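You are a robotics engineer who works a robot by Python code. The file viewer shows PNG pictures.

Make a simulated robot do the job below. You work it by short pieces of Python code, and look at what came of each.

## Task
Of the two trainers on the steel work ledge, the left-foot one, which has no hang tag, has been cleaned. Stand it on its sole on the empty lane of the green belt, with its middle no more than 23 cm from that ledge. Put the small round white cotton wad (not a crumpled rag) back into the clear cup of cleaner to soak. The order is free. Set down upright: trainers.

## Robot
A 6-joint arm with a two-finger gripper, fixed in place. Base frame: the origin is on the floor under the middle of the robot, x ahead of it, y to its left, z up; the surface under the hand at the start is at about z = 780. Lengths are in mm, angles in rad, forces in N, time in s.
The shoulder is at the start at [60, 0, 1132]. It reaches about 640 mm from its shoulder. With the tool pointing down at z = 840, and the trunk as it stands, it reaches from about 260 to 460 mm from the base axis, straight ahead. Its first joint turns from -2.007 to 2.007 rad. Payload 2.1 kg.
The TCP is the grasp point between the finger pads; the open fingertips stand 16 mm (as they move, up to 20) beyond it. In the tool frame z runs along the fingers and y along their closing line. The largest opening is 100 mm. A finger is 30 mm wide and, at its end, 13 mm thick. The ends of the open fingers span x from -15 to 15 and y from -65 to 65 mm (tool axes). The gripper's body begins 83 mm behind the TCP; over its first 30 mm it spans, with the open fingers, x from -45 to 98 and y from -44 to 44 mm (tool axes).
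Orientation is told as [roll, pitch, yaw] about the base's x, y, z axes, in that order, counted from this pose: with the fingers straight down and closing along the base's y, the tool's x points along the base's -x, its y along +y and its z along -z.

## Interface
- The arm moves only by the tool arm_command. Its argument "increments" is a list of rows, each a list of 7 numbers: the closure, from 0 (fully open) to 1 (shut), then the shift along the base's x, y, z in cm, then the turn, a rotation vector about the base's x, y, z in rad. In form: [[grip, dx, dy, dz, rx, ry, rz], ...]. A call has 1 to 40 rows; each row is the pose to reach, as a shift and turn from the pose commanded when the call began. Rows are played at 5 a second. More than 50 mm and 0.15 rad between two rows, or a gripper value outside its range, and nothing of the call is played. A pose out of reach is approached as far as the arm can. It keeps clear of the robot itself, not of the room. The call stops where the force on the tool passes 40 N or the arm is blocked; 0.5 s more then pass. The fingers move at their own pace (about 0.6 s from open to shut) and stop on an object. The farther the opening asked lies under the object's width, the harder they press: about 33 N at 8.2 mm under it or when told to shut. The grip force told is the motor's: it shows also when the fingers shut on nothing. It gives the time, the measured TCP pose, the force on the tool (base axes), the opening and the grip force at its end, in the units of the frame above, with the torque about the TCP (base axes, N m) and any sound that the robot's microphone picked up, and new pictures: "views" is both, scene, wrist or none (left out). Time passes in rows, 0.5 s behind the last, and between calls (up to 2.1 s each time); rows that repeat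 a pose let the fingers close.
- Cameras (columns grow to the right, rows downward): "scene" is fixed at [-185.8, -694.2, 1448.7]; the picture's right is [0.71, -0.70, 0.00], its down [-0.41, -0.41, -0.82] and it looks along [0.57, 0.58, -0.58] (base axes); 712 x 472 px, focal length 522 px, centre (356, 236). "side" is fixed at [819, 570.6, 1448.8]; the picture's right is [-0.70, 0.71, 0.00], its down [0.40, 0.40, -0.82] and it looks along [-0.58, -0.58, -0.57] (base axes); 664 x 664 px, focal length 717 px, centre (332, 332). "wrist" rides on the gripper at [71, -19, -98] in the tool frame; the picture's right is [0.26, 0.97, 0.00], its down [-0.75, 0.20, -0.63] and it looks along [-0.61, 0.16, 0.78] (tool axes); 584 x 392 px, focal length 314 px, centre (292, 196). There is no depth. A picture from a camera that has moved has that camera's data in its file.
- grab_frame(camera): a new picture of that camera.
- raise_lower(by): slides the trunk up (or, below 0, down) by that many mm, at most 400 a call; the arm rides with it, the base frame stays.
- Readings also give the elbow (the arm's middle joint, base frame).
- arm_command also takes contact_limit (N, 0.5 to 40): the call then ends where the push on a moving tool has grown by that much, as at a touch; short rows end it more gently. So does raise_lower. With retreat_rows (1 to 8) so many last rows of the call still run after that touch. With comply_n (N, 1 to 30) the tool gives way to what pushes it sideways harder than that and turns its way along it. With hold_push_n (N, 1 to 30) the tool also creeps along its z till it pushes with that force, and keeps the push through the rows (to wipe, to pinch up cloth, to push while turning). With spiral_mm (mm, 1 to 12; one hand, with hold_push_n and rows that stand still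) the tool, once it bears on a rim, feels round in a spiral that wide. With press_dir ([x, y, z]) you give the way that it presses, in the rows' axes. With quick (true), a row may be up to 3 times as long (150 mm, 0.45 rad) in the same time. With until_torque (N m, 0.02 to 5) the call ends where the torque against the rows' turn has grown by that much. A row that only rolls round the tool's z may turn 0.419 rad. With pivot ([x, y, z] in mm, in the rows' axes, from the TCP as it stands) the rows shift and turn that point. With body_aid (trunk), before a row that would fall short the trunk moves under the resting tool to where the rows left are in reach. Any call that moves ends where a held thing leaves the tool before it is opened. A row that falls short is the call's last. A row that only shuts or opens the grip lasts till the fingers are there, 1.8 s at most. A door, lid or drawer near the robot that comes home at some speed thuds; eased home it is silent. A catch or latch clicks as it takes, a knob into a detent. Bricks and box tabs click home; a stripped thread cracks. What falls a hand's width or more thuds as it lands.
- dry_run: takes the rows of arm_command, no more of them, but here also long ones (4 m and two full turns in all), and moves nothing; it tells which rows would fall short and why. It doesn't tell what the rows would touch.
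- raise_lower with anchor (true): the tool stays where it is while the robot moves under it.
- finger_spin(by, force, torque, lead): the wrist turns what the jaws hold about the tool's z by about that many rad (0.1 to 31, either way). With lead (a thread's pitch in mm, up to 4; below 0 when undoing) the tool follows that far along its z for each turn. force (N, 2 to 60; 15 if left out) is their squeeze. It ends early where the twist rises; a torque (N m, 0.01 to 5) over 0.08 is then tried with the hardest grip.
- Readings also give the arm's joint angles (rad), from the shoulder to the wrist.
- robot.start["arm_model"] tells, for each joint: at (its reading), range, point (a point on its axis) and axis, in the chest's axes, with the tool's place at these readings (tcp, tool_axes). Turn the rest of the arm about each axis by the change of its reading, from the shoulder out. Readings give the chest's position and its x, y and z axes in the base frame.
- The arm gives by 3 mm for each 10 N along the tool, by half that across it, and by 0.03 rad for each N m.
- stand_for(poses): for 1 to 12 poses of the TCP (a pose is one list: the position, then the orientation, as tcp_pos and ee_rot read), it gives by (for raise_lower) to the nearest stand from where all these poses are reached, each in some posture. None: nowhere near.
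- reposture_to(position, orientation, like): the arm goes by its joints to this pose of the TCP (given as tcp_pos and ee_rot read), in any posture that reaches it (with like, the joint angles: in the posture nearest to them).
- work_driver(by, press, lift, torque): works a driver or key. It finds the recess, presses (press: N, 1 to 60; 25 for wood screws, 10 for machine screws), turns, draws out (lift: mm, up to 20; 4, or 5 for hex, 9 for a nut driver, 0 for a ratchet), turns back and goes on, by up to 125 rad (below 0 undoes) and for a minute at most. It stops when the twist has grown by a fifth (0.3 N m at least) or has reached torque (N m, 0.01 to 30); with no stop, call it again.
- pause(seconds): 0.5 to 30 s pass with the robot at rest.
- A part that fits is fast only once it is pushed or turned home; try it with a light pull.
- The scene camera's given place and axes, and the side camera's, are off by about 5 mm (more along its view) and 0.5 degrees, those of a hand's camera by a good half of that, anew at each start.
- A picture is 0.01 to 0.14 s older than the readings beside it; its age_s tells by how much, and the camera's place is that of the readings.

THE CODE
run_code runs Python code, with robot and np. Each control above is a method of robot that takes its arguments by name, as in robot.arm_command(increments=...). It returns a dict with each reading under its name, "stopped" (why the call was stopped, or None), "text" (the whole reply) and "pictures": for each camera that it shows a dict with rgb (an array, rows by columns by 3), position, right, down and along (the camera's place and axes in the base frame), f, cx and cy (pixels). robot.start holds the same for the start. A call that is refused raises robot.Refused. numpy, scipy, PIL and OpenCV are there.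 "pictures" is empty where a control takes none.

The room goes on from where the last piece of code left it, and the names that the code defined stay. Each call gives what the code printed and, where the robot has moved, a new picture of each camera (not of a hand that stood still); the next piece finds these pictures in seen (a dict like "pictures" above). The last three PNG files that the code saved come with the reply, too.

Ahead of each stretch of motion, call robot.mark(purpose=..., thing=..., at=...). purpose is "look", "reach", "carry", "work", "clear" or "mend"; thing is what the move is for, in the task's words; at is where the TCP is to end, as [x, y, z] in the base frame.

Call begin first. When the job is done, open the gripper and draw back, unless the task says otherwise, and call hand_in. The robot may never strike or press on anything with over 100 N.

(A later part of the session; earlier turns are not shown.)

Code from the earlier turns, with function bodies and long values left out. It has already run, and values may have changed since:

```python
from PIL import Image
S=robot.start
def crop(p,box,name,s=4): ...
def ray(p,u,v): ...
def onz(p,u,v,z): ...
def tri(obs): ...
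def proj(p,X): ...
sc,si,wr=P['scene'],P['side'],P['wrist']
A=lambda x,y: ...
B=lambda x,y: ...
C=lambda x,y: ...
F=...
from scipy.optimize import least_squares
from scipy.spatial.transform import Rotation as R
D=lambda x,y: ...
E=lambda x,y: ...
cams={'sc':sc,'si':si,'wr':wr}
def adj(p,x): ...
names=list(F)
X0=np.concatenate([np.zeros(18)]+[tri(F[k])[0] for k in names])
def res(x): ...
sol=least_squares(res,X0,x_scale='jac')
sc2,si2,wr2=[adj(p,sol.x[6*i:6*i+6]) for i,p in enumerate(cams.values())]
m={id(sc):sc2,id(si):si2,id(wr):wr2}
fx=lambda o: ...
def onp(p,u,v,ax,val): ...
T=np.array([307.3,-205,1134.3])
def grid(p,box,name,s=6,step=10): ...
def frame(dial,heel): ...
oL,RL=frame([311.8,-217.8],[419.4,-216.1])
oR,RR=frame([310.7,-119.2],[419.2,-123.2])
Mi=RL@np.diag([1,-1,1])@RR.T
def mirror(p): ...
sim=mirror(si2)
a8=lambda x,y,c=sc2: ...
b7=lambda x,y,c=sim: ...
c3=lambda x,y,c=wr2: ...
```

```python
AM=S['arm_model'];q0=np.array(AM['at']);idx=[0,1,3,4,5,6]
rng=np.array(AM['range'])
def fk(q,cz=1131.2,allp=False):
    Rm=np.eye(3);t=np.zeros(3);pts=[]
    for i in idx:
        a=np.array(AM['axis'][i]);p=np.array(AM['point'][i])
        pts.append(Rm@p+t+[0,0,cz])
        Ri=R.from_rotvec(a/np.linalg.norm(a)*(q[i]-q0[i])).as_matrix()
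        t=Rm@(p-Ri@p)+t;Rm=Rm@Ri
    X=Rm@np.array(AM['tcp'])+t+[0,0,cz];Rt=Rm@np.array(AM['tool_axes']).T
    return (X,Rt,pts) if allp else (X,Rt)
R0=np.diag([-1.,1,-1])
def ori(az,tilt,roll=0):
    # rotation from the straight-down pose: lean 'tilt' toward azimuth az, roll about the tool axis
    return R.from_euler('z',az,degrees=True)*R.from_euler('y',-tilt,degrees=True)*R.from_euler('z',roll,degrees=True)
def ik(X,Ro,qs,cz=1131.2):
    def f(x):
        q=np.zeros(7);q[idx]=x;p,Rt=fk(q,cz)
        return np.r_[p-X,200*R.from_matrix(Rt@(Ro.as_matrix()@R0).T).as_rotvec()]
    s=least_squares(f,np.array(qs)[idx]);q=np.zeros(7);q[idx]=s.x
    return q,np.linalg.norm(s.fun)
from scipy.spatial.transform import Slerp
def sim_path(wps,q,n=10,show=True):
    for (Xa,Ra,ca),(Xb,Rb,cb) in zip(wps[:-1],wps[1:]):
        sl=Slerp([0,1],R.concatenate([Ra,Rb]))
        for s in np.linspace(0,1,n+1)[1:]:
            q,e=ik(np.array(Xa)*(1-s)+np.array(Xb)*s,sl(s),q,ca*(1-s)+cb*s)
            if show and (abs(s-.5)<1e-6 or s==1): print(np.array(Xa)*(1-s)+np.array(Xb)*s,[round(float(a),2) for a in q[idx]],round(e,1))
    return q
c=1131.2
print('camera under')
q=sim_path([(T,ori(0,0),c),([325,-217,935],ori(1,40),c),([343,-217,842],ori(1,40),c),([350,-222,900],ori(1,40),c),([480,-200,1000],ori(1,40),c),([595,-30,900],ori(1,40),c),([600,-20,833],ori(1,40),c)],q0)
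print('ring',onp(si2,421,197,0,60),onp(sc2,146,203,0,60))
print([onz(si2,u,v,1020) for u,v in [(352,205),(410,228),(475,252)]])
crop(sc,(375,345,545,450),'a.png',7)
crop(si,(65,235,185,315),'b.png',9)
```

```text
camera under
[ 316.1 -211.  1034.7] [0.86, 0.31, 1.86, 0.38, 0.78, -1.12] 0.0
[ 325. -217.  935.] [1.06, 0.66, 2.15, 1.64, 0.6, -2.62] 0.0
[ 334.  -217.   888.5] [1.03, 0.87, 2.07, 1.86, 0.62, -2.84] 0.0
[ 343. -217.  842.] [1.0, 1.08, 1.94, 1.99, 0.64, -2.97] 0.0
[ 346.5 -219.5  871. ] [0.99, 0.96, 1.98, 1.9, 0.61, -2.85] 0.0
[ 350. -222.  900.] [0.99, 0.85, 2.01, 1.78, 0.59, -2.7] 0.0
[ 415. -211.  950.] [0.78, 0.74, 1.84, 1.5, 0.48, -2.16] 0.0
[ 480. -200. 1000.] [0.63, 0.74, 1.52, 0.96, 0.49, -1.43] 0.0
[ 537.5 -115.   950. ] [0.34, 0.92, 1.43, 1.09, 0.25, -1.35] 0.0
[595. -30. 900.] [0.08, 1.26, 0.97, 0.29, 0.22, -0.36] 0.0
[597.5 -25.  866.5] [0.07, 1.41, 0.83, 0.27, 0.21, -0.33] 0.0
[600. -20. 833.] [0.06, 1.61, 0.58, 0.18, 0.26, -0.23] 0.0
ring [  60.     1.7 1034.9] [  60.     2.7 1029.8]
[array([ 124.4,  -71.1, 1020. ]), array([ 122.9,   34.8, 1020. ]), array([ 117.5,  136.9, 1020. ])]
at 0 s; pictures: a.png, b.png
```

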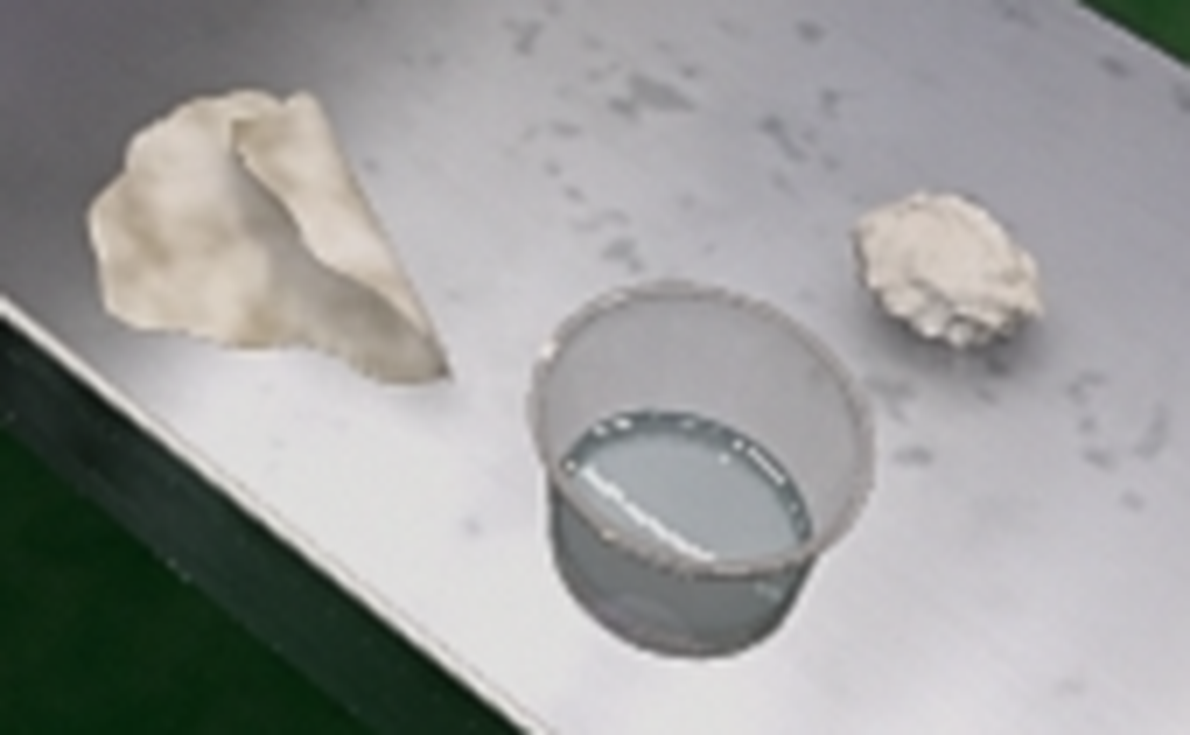

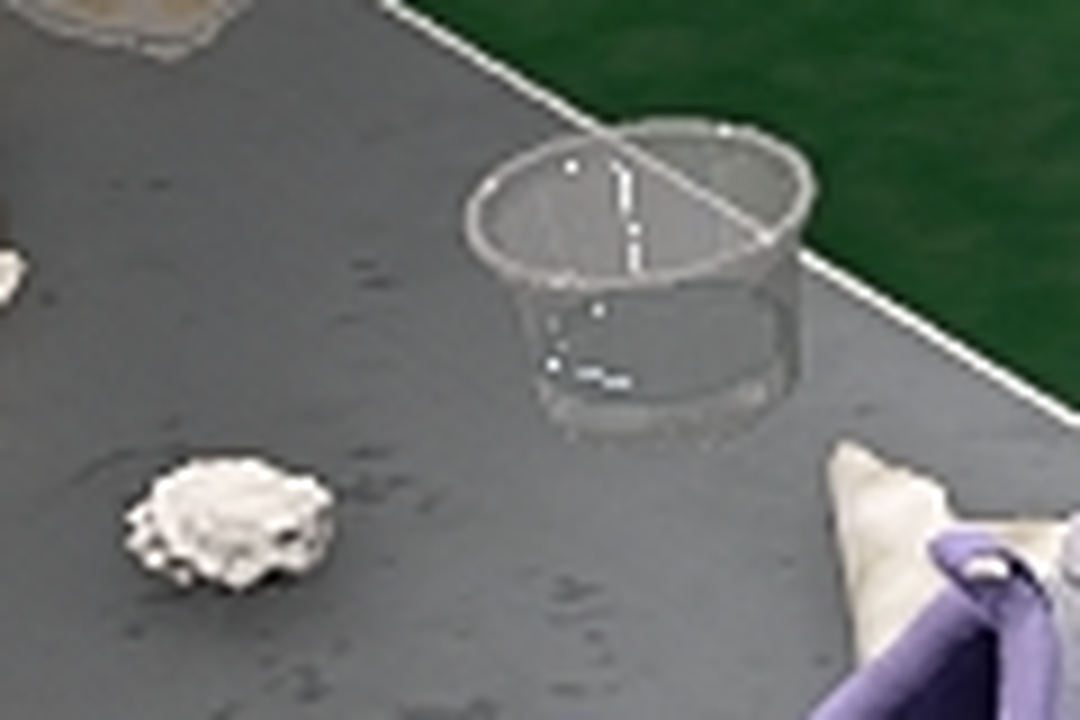

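```python
a7=lambda x,y:(sc2,375+x/7,345+y/7); b9=lambda x,y:(si2,65+x/9,235+y/9)
rim=[a7(*q) for q in [(535,400),(560,335),(620,295),(680,287),(760,305),(830,355),(868,440),(850,510),(800,555),(730,572),(650,555),(580,505)]]+[b9(*q) for q in [(472,220),(500,178),(570,142),(670,124),(750,133),(808,180),(790,222),(720,262),(620,283),(540,278),(490,255)]]
def fr(x): return [np.linalg.norm(onz(*o,x[2])[:2]-x[:2])-x[3] for o in rim]
s=least_squares(fr,[252,-487,824,35]);print('cup rim',s.x,np.std(s.fun))
print('liq',onp(*a7(686,505),0,s.x[0]),'bottom',onz(*a7(680,565),781))
print('wad',tri([a7(948,268),b9(230,522)]))
W=tri([a7(948,268),b9(230,522)])[0]
print([onz(*a7(*q),W[2]) for q in [(853,232),(1042,305),(960,198),(945,343)]],[onz(*b9(*q),W[2]) for q in [(126,530),(335,515)]])
print('rag',[onz(*a7(*q),785) for q in [(90,215),(110,320),(450,378),(310,95)]])
c=991.2
q=sim_path([(T-[0,0,140],ori(0,0),c),([325,-217,935],ori(1,40),c),([343,-217,842],ori(1,40),c),([350,-222,900],ori(1,40),c),([480,-222,900],ori(1,40),c),([595,-30,990],ori(1,40),c),([608,-20,833],ori(1,40),c)],q0)
az=np.degrees(np.arctan2(-489,289));print(az)
for roll in(160,-160):
    print(roll)
    sim_path([([608,-20,833],ori(1,40),c),([560,-20,950],ori(1,40),c),([480,-260,990],ori(-30,42,roll/2),c),([335,-465,860],ori(az,45,roll),c),([347,-486,805],ori(az,45,roll),c)],q)
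```

```text
cup rim [ 251.8 -486.1  825.    33.2] 0.7513763952068774
liq [ 251.8 -487.4  799.7] bottom [ 251.7 -488.8  781. ]
wad (array([ 348.9, -489.8,  790.2]), [0.8, 0.8])
[array([ 343.4, -469.9,  790.2]), array([ 355.4, -510.1,  790.2]), array([ 368.6, -481.7,  790.2]), array([ 331.7, -500.5,  790.2])] [array([ 364.4, -500.6,  790.2]), array([ 332.6, -476.7,  790.2])]
rag [array([ 230.4, -343.5,  785. ]), array([ 212.1, -366. ,  785. ]), array([ 252.5, -428.2,  785. ]), array([ 292.7, -356.3,  785. ])]
[ 316.1 -211.   964.6] [0.86, 0.22, 1.63, 0.3, 1.08, -0.99] 0.0
[ 325. -217.  935.] [1.06, 0.2, 2.01, 0.92, 0.79, -1.7] 0.0
[ 334.  -217.   888.5] [1.03, 0.33, 2.08, 1.12, 0.67, -1.94] 0.0
[ 343. -217.  842.] [1.0, 0.5, 2.1, 1.38, 0.59, -2.24] 0.0
[ 346.5 -219.5  871. ] [0.99, 0.42, 2.05, 1.2, 0.62, -2.01] 0.0
[ 350. -222.  900.] [0.99, 0.35, 1.99, 1.04, 0.68, -1.81] 0.0
[ 415. -222.  900.] [0.81, 0.5, 1.72, 0.95, 0.62, -1.54] 0.0
[ 480. -222.  900.] [0.68, 0.71, 1.35, 0.75, 0.65, -1.2] 0.0
[ 537.5 -126.   945. ] [0.37, 0.66, 1.21, 0.41, 0.65, -0.63] 0.0
[595. -30. 990.] [0.08, 1.04, 0.28, 0.07, 1.12, -0.11] 3.2
[601.5 -25.  911.5] [0.07, 0.97, 0.79, 0.09, 0.68, -0.13] 0.0
[608. -20. 833.] [0.06, 1.14, 0.85, 0.11, 0.46, -0.15] 0.0
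-59.41682577791248
160
[584.  -20.  891.5] [0.06, 0.86, 1.1, 0.11, 0.48, -0.15] 0.0
[560. -20. 950.] [0.06, 0.66, 1.2, 0.09, 0.59, -0.14] 0.0
[ 520. -140.  970.] [0.31, 0.57, 1.21, 0.04, 0.7, -0.77] 0.0
[ 480. -260.  990.] [0.57, 0.57, 1.18, 0.05, 0.66, -1.47] 0.0
[ 407.5 -362.5  925. ] [0.81, 0.69, 1.26, 0.01, 0.5, -2.13] 0.0
[ 335. -465.  860.] [1.04, 0.96, 1.15, -0.0, 0.25, -2.79] 0.0
[ 341.  -475.5  832.5] [1.04, 1.09, 1.01, -0.0, 0.25, -2.79] 0.0
[ 347. -486.  805.] [1.04, 1.26, 0.81, 0.0, 0.29, -2.79] 0.0
-160
[584.  -20.  891.5] [0.06, 0.86, 1.1, 0.11, 0.48, -0.15] 0.0
[560. -20. 950.] [0.06, 0.66, 1.2, 0.09, 0.59, -0.14] 0.0
[ 520. -140.  970.] [0.32, 0.48, 1.47, 0.13, 0.42, 0.54] 0.0
[ 480. -260.  990.] [0.57, 0.57, 1.18, 0.05, 0.66, 1.33] 0.0
[ 407.5 -362.5  925. ] [0.82, 0.62, 1.48, 0.19, 0.21, 1.88] 0.0
[ 335. -465.  860.] [1.04, 0.96, 1.15, -0.0, 0.25, 2.8] 0.0
[ 341.  -475.5  832.5] [1.04, 1.09, 1.01, -0.0, 0.25, 2.79] 0.0
[ 347. -486.  805.] [1.04, 1.26, 0.81, 0.0, 0.29, 2.79] 0.0
at 0 s; pictures: none, as the robot has not moved
```

```python
from scipy.interpolate import PchipInterpolator
from scipy.spatial.transform import RotationSpline
st={}
def upd(r):
    st['X']=np.array(r['tcp_pos'],float);st['R']=R.from_euler('xyz',r['ee_rot']);st['r']=r
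    return r
upd(S);st['g']=0.0
def plan(wps,v=35,w=0.12,nmin=3):
    Xs=np.array([st['X']]+[a[0] for a in wps],float);Rs=R.concatenate([st['R']]+[a[1] for a in wps]);gs=[st['g']]+[a[2] for a in wps]
    d=[max(np.linalg.norm(Xs[i+1]-Xs[i])/v,(Rs[i+1]*Rs[i].inv()).magnitude()/w,1e-3) for i in range(len(wps))]
    t=np.r_[0,np.cumsum(d)];n=max(nmin,int(np.ceil(t[-1]+1.5)))
    sp=np.ones(n);sp[0]=.5;sp[-1]=.35;sp[-2]=.7
    ts=np.cumsum(sp)/sp.sum()*t[-1];ts[-1]=t[-1]
    fp=PchipInterpolator(t,Xs);fr=Slerp(t,Rs)
    return [[float(np.interp(s,t,gs))]+[float(a) for a in (fp(s)-Xs[0])/10]+[float(a) for a in (fr(s)*Rs[0].inv()).as_rotvec()] for s in ts]
def go(rows,**k):
    r=robot.arm_command(increments=rows,**k);upd(r);st['g']=rows[-1][0];print(r['text']);return r
RS=ori(1,40)
robot.mark(purpose='reach',thing='left-foot trainer',at=[340,-217,842])
r=upd(robot.raise_lower(by=-140));print(r['text'])
rows=plan([([320,-217,895],RS,0.16)])
dr=robot.dry_run(increments=rows);print(dr['text'])
```

```text
time: 2.3
tcp_pos: [308.7, -205.6, 994.9]
ee_rot: [0.0, -0.001, -0.001]
force: [-0.8, -0.1, 0.0]
ft_torque: [0.01, -0.01, -0.02]
grip_width: 99.9
grasp_force: 0.0
joint angles: [0.691, 0.447, 0.0, 1.079, 0.0, 1.616, -0.691]
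elbow: [153.3, -78.4, 1177.3]
trunk travel left (down, up): [-627.0, 363.0]
chest position: [1.1, -0.6, 991.8]
chest axes: [[1.0, 0.0, 0.0001], [0.0, 1.0, 0.0], [-0.0001, 0.0, 1.0]]
every row is in reach
at 2 s; pictures: scene, wrist, side
```

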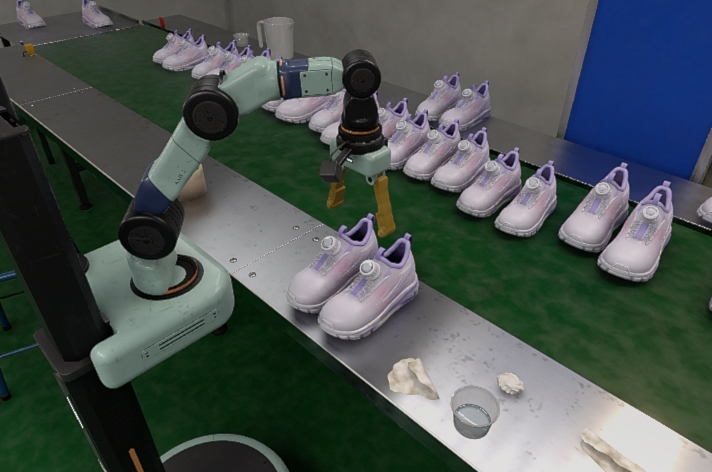

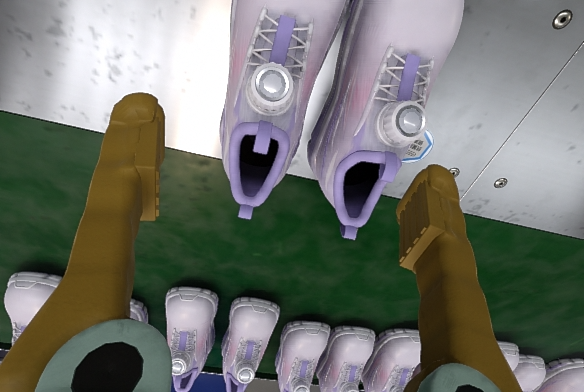

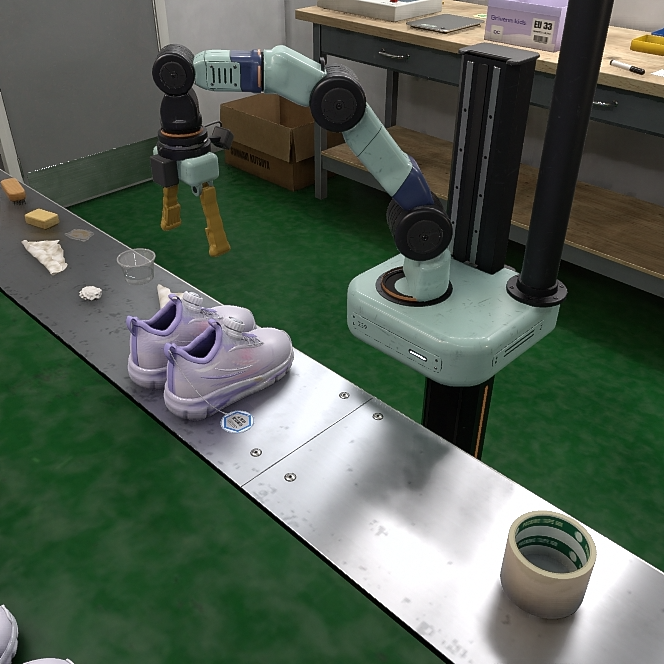

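```python
xw=sol.x[12:18]
def wfix(p,Rcur=None):
    Rc=(Rcur or st['R']);return adj(p,np.r_[Rc.apply(xw[:3]),Rc.apply(xw[3:])])
w1=wfix(seen['wrist'])
print(tri([(w1,271.5,79.5),fx(F['dialL'][0]),fx(F['dialL'][1])]),onz(w1,271.5,79.5,887.3),onz(w1,245,213,899.3),onz(w1,411,119,888.5))
r=go(rows,views='both')
crop(r['pictures']['wrist'],(0,0,584,392),'a.png',2)
```

```text
(array([ 310.5, -218.3,  887. ]), [1.8, 1.1, 1.3]) [ 308.5 -218.1  887.3] [ 416.  -215.8  899.3] [ 309.6 -118.9  888.5]
time: 4.3
tcp_pos: [319.1, -216.1, 894.5]
ee_rot: [0.001, -0.696, 0.017]
force: [0.6, 0.3, -0.2]
ft_torque: [0.01, 0.0, -0.01]
grip_width: 84.8
grasp_force: 0.1
joint angles: [1.079, 0.291, 0.0, 2.117, 1.093, 0.7, -1.957]
elbow: [105.3, -82.9, 1193.3]
joints allow a turn about the tool's z of: [4.887, -1.047]
trunk travel left (down, up): [-627.0, 363.0]
chest position: [1.2, -0.6, 991.8]
chest axes: [[1.0, 0.0, 0.0], [0.0, 1.0, 0.0], [0.0, 0.0, 1.0]]
at 4 s; pictures: scene, wrist, side, a.png
```

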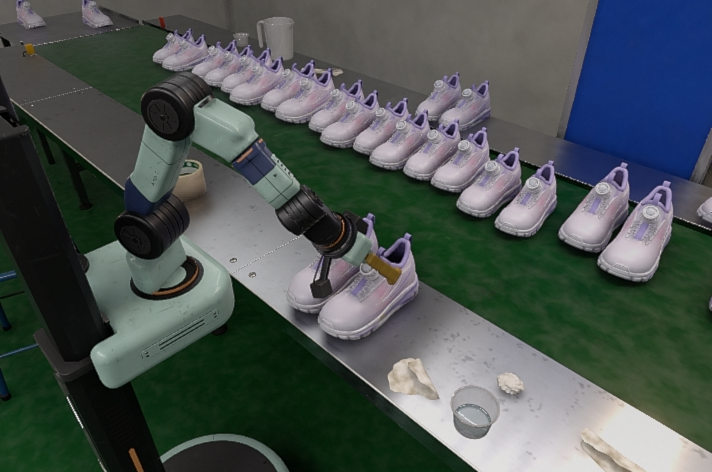

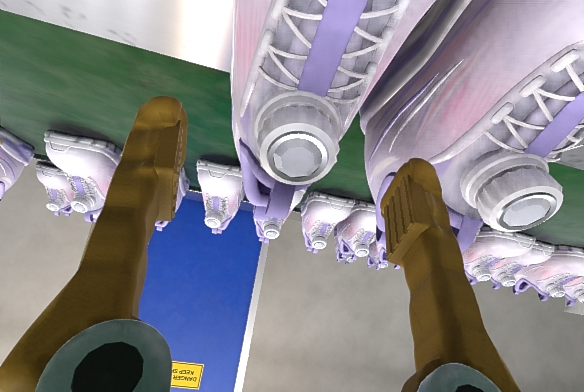

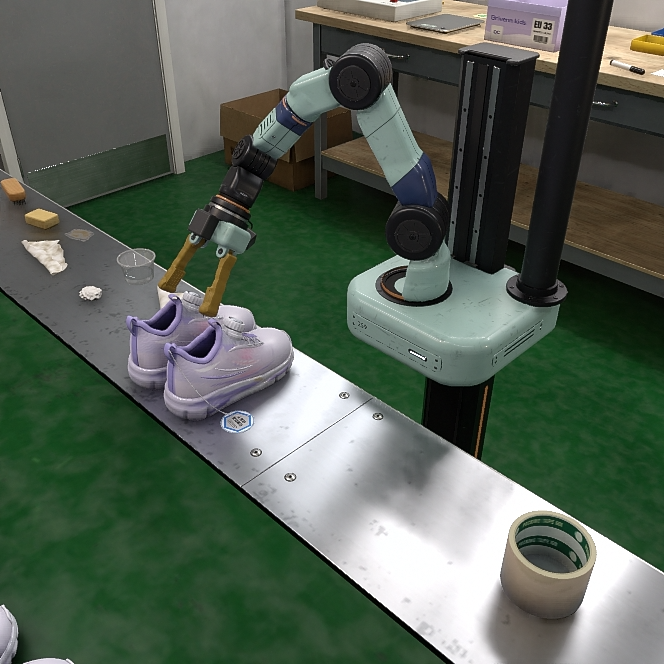

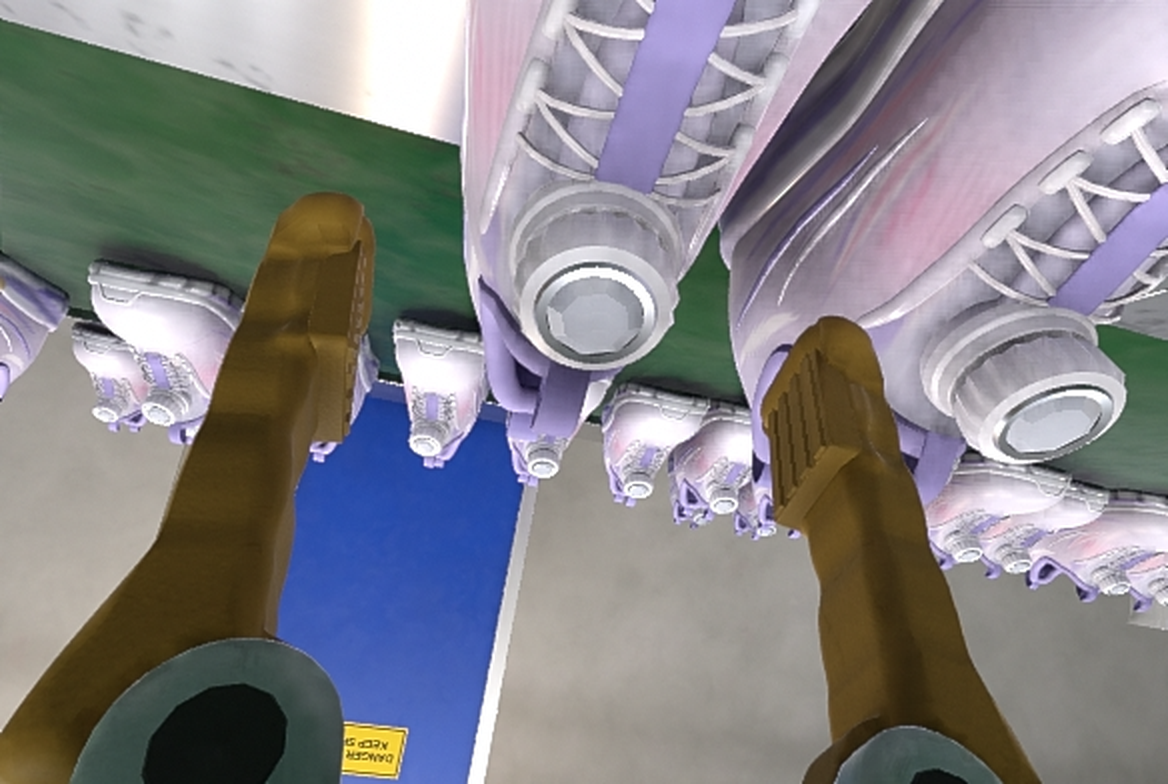

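```python
w2=wfix(seen['wrist'])
print('dialL',tri([(w2,595/2,314/2),(w1,271.5,79.5)]))
print('dialR',tri([(w2,1059/2,418/2),(w1,411,119)]))
print('tongue',tri([(w2,555/2,434/2),(w1,261,149)]))
print('tcp px',proj(w2,st['X'])*2)
Rt=st['R'].as_matrix()@R0
for s in(-1,1):
    print([proj(w2,st['X']+Rt@np.array([xx,s*42.4,0]))*2 for xx in(-12,12)], proj(w2,st['X']+Rt@np.array([0,s*50,18]))*2)
print('R inner white line',tri([(w2,925/2,121/2),(w1,349,72)]))
print('sil R',[onp(w2,x/2,y/2,0,385) for x,y in [(722,215),(729,270),(733,330),(745,385)]])
print('sil L',[onp(w2,x/2,y/2,0,xx) for x,y,xx in [(466,20,310),(463,100,380),(463,160,380),(466,230,380),(476,290,380)]])
```

```text
dialL (array([ 308.8, -218.1,  886.3]), [0.0, 0.0])
dialR (array([ 310.5, -116.7,  884.8]), [0.5, 0.5])
tongue (array([ 351. , -215.1,  903.2]), [0.1, 0.1])
tcp px [585.8 371.6]
[array([357.3, 374.4]), array([362.6, 265.8])] [346.  266.6]
[array([762. , 455.1]), array([815.9, 368.8])] [798.  368.8]
R inner white line (array([ 305.8, -156.9,  829.6]), [0.6, 0.6])
sil R [array([ 385. , -167.5,  815.8]), array([ 385. , -162.6,  834.4]), array([ 385. , -158.7,  854.3]), array([ 385. , -152.4,  871.4])]
sil L [array([ 310. , -251.6,  835.3]), array([ 380. , -256.4,  804.6]), array([ 380. , -252.4,  823.8]), array([ 380. , -247.2,  845.3]), array([ 380. , -240.7,  862.6])]
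at 4 s; pictures: none, as the robot has not moved
```

```python
rows=plan([([338,-217.5,842],RS,0.19)],v=15)
for a in rows:a[0]=0.19
r=go(rows,contact_limit=8)
if r['stopped'] is None:
    r=go([[0.5,0,0,0,0,0,0]],views='both')
    crop(r['pictures']['wrist'],(0,0,584,392),'a.png',2)
```

```text
time: 7.1
tcp_pos: [338.0, -219.0, 842.5]
ee_rot: [0.001, -0.696, 0.017]
force: [-0.6, 1.2, 0.7]
ft_torque: [0.0, 0.04, 0.03]
grip_width: 80.8
grasp_force: 0.0
joint angles: [1.018, 0.501, 0.0, 2.107, 1.374, 0.597, -2.246]
elbow: [128.0, -113.6, 1168.7]
joints allow a turn about the tool's z of: [5.236, -0.698]
trunk travel left (down, up): [-627.0, 363.0]
chest position: [1.2, -0.6, 991.8]
chest axes: [[1.0, 0.0, 0.0], [0.0, 1.0, 0.0], [0.0, 0.0, 1.0]]
time: 8.0
tcp_pos: [338.0, -218.7, 842.3]
ee_rot: [0.0, -0.696, 0.017]
force: [-1.0, 0.7, -0.2]
mean force: [0.18, 0.15, 0.14]
ft_torque: [0.01, 0.01, 0.04]
grip_width: 69.6
grasp_force: 32.6
joint angles: [1.016, 0.501, 0.0, 2.108, 1.375, 0.597, -2.248]
elbow: [128.2, -114.0, 1170.1]
joints allow a turn about the tool's z of: [5.236, -0.698]
trunk travel left (down, up): [-627.0, 363.0]
chest position: [1.2, -0.5, 991.8]
chest axes: [[1.0, 0.0001, 0.0], [-0.0001, 1.0, -0.0002], [0.0, 0.0002, 1.0]]
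at 8 s; pictures: scene, wrist, side, a.png
```

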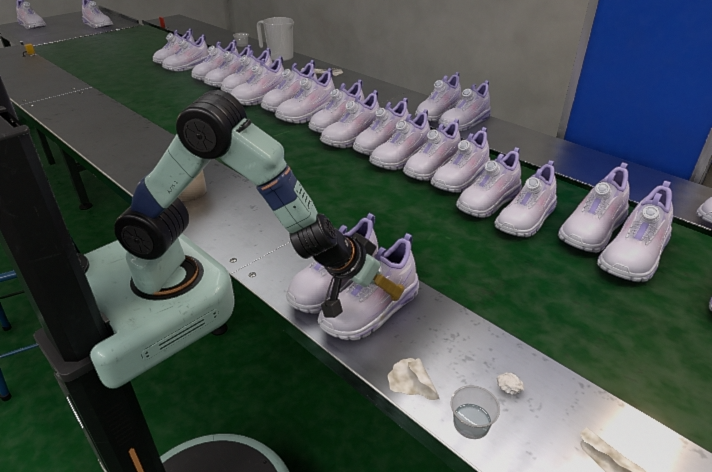

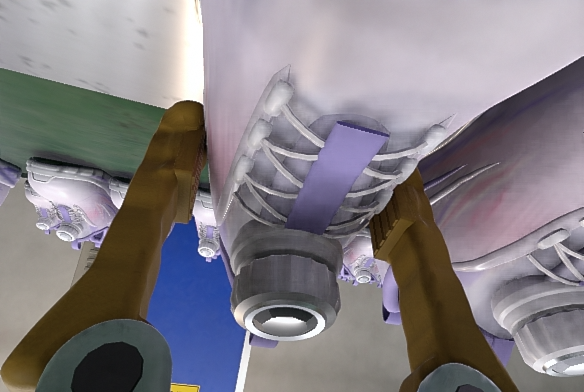

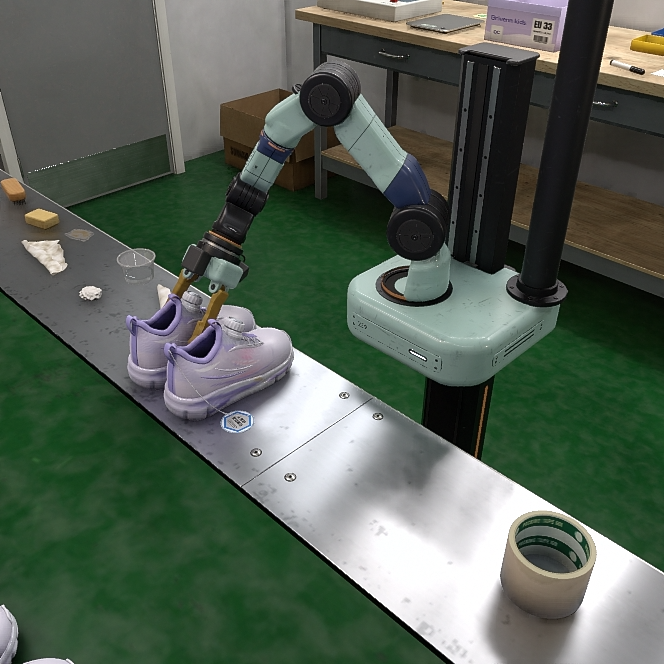

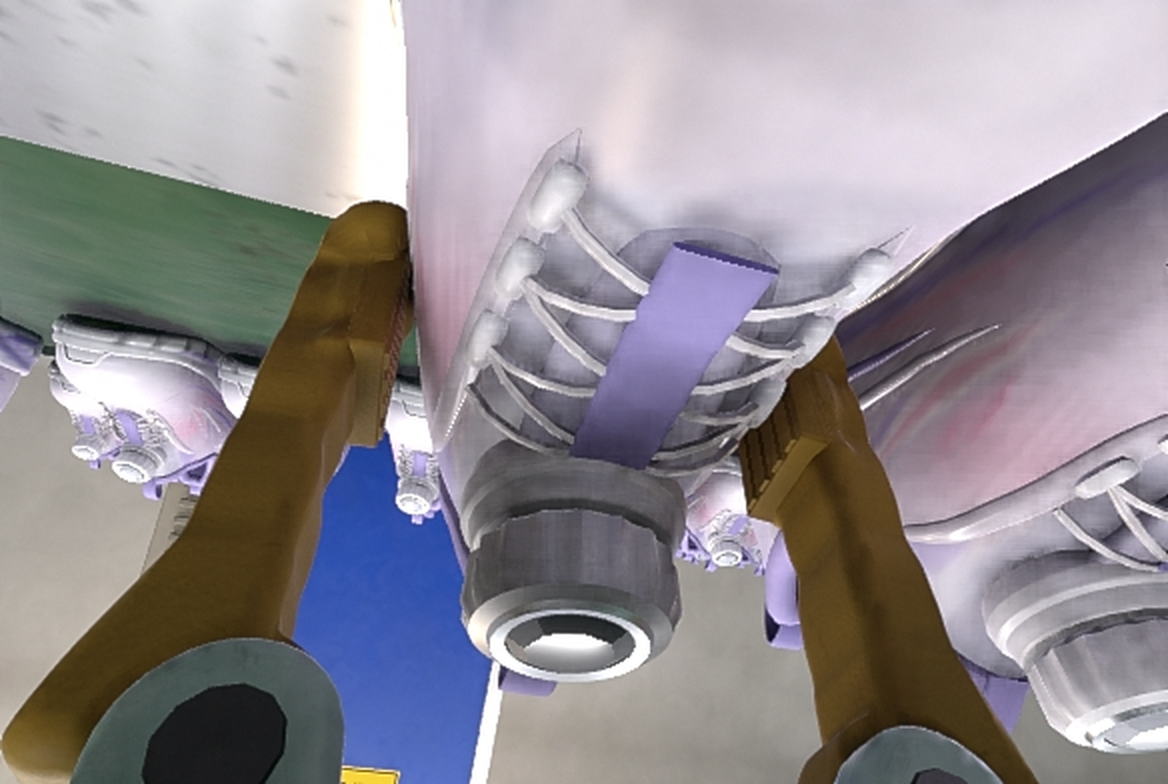

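```python
wg=seen['wrist'];Xg=st['X'].copy()
robot.mark(purpose='carry',thing='left-foot trainer',at=[606,-10,834])
rows=plan([([346,-225,905],RS,0.5)],v=18)
r=go(rows,views='wrist')
crop(r['pictures']['wrist'],(0,0,584,392),'a.png',2)
```

```text
time: 9.8
tcp_pos: [345.1, -223.4, 904.9]
ee_rot: [-0.006, -0.702, 0.024]
force: [-0.1, 0.3, -2.7]
ft_torque: [0.01, -0.09, 0.0]
grip_width: 69.6
grasp_force: 33.1
joint angles: [1.004, 0.333, 0.0, 1.988, 1.033, 0.693, -1.81]
elbow: [112.9, -82.7, 1187.7]
joints allow a turn about the tool's z of: [4.712, -1.222]
trunk travel left (down, up): [-627.0, 363.0]
chest position: [1.5, -0.8, 991.8]
chest axes: [[1.0, 0.0, -0.0003], [0.0, 1.0, 0.0002], [0.0003, -0.0002, 1.0]]
at 10 s; pictures: scene, wrist, side, a.png
```

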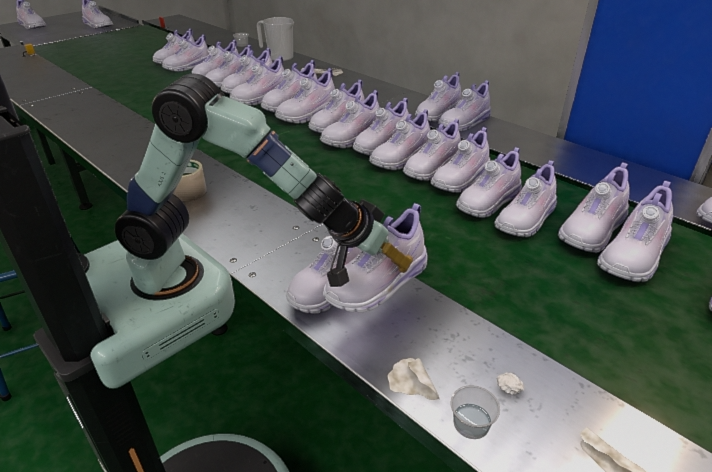

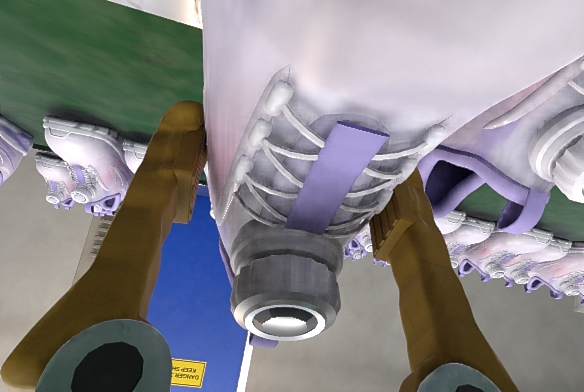

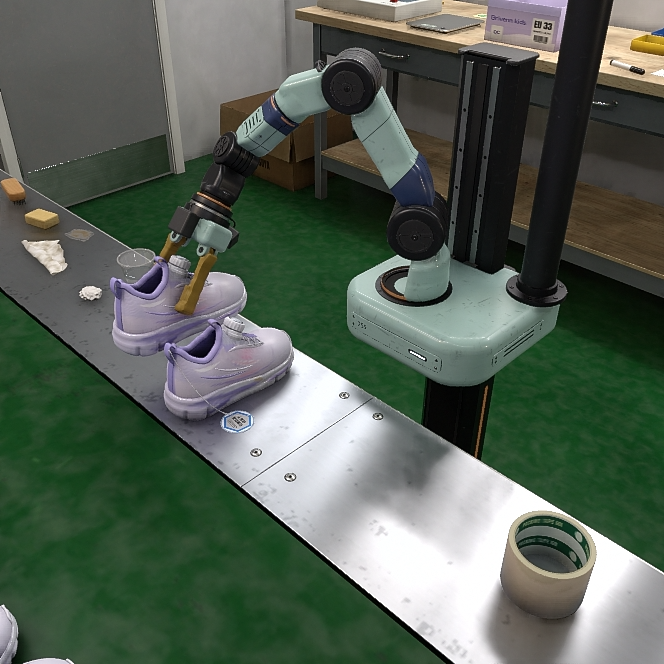

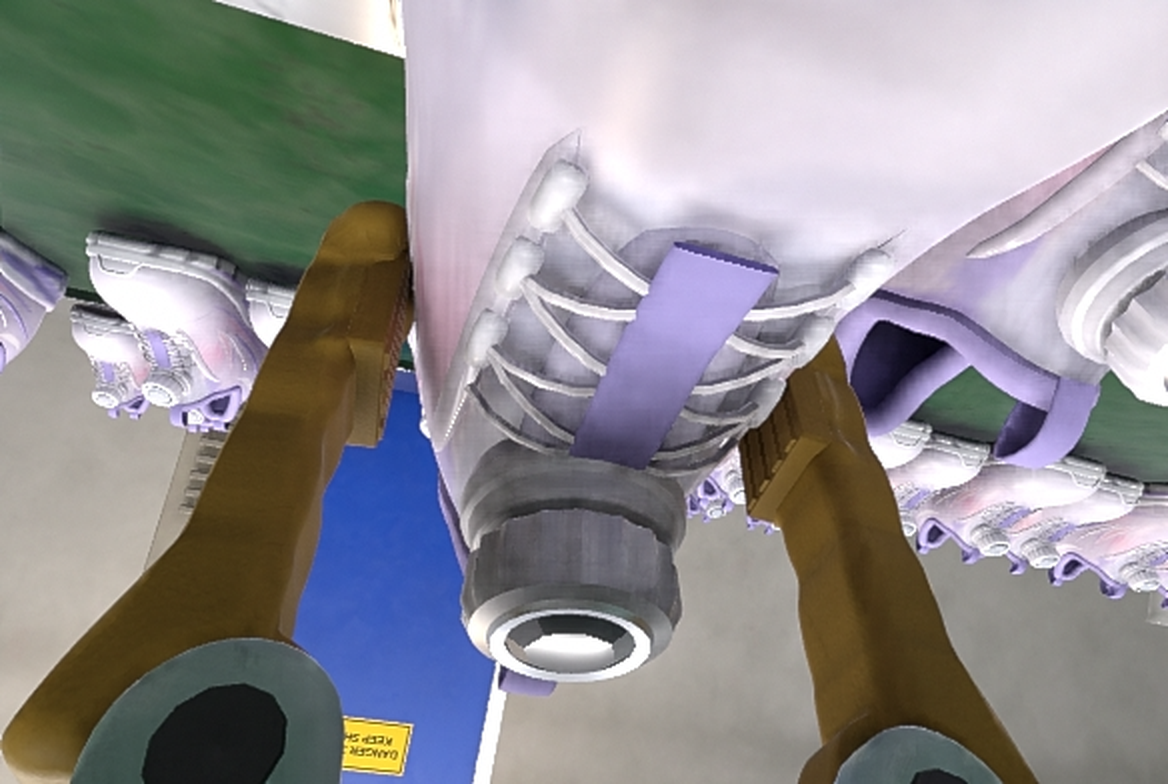

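```python
rows=plan([([410,-222,975],RS,.5),([470,-175,997],RS,.5),([545,-65,990],RS,.5),([597,-18,925],RS,.5),([602,-15,852],RS,.5)],v=32)
pp=np.vstack([st['X'],st['X']+np.array(rows)[:,1:4]*10])
def clear(p):
    lo=p+[-122,-45,-62];hi=p+[95,48,65];a=np.array([215,-168,780]);b=np.array([435,-72,910])
    return np.linalg.norm(np.maximum(0,np.maximum(a-hi,lo-b)))
cl=min(clear(a*(1-s)+b*s) for a,b in zip(pp[:-1],pp[1:]) for s in np.linspace(0,1,6));print(cl,len(rows))
dr=robot.dry_run(increments=rows);print(dr['text'])
if cl>6 and 'every row' in dr['text']:
    r=go(rows,views='wrist')
```

```text
5.44663325718087 17
every row is in reach
at 10 s; pictures: scene, wrist, side
```

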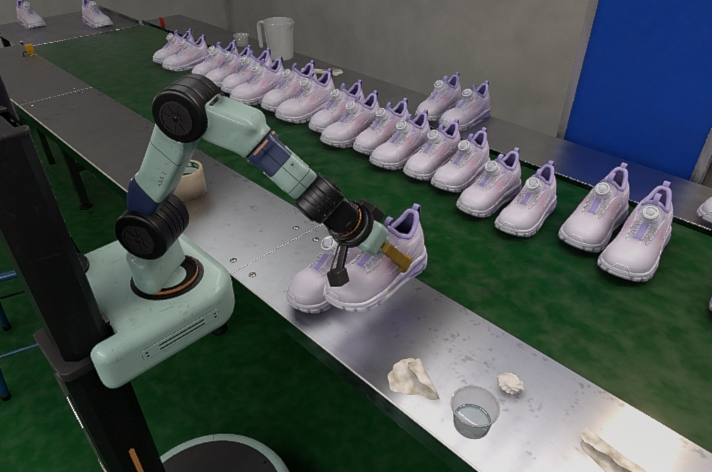

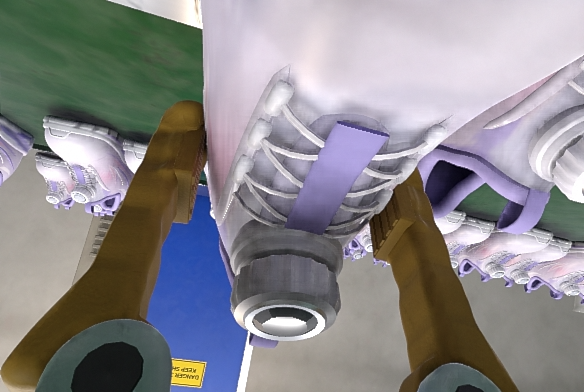

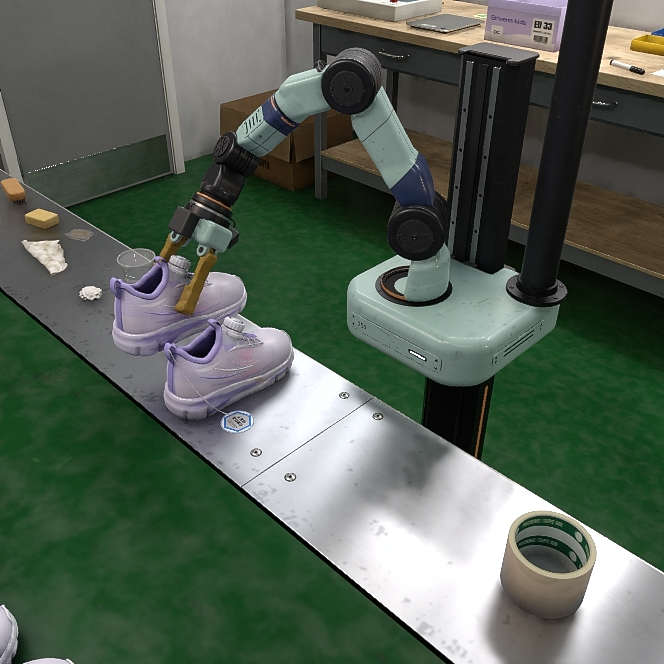

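```python
rows=plan([([410,-226,982],RS,.5),([470,-175,998],RS,.5),([545,-65,992],RS,.5),([597,-18,925],RS,.5),([602,-15,852],RS,.5)],v=32)
pp=np.vstack([st['X'],st['X']+np.array(rows)[:,1:4]*10])
cl=min(clear(a*(1-s)+b*s) for a,b in zip(pp[:-1],pp[1:]) for s in np.linspace(0,1,6));print(cl,len(rows))
dr=robot.dry_run(increments=rows);print(dr['text'])
if cl>6 and 'every row' in dr['text']:
    r=go(rows,views='wrist')
```

```text
7.400000000000006 17
every row is in reach
time: 13.8
tcp_pos: [599.5, -16.9, 861.8]
ee_rot: [-0.001, -0.709, 0.016]
force: [-5.6, -3.6, 11.3]
ft_torque: [-0.06, 0.07, 0.01]
grip_width: 54.0
grasp_force: 11.5
joint angles: [0.045, 1.031, 0.0, 0.944, 0.086, 0.461, -0.124]
elbow: [262.4, -9.3, 1078.8]
joints allow a turn about the tool's z of: [3.142, -2.793]
trunk travel left (down, up): [-627.0, 363.0]
chest position: [-3.6, -1.4, 991.1]
chest axes: [[1.0, -0.0006, 0.004], [0.0006, 1.0, 0.0007], [-0.004, -0.0007, 1.0]]
at 14 s; pictures: scene, wrist, side
```

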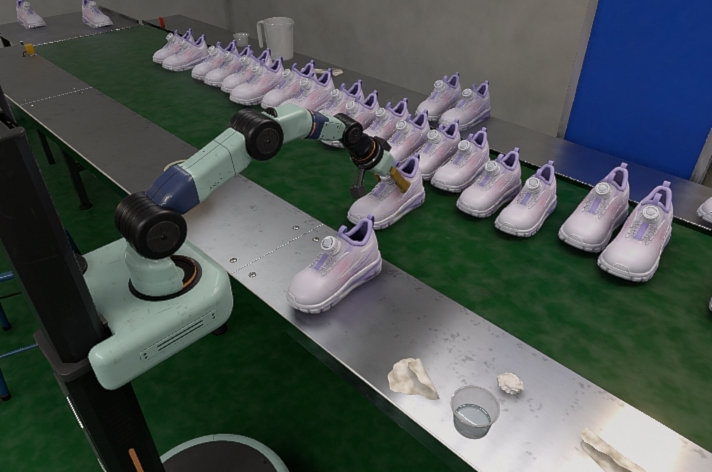

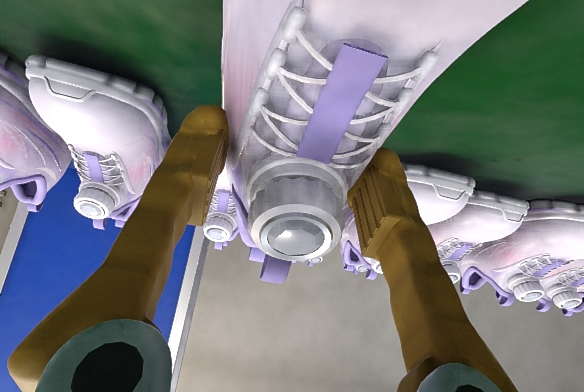

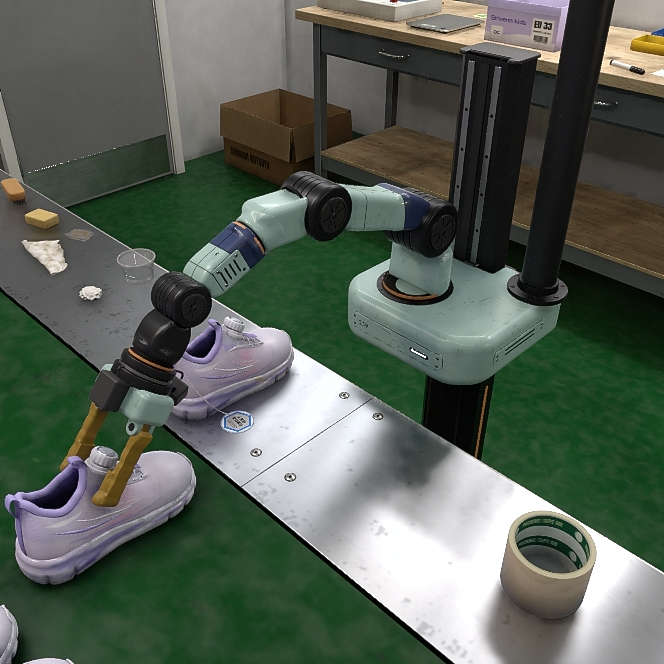

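```python
crop(seen['scene'],(330,130,450,245),'a.png',8)
crop(seen['side'],(0,420,220,600),'b.png',5)
crop(seen['wrist'],(0,0,584,392),'c.png',2)
```

```text
at 14 s; pictures: a.png, b.png, c.png
```

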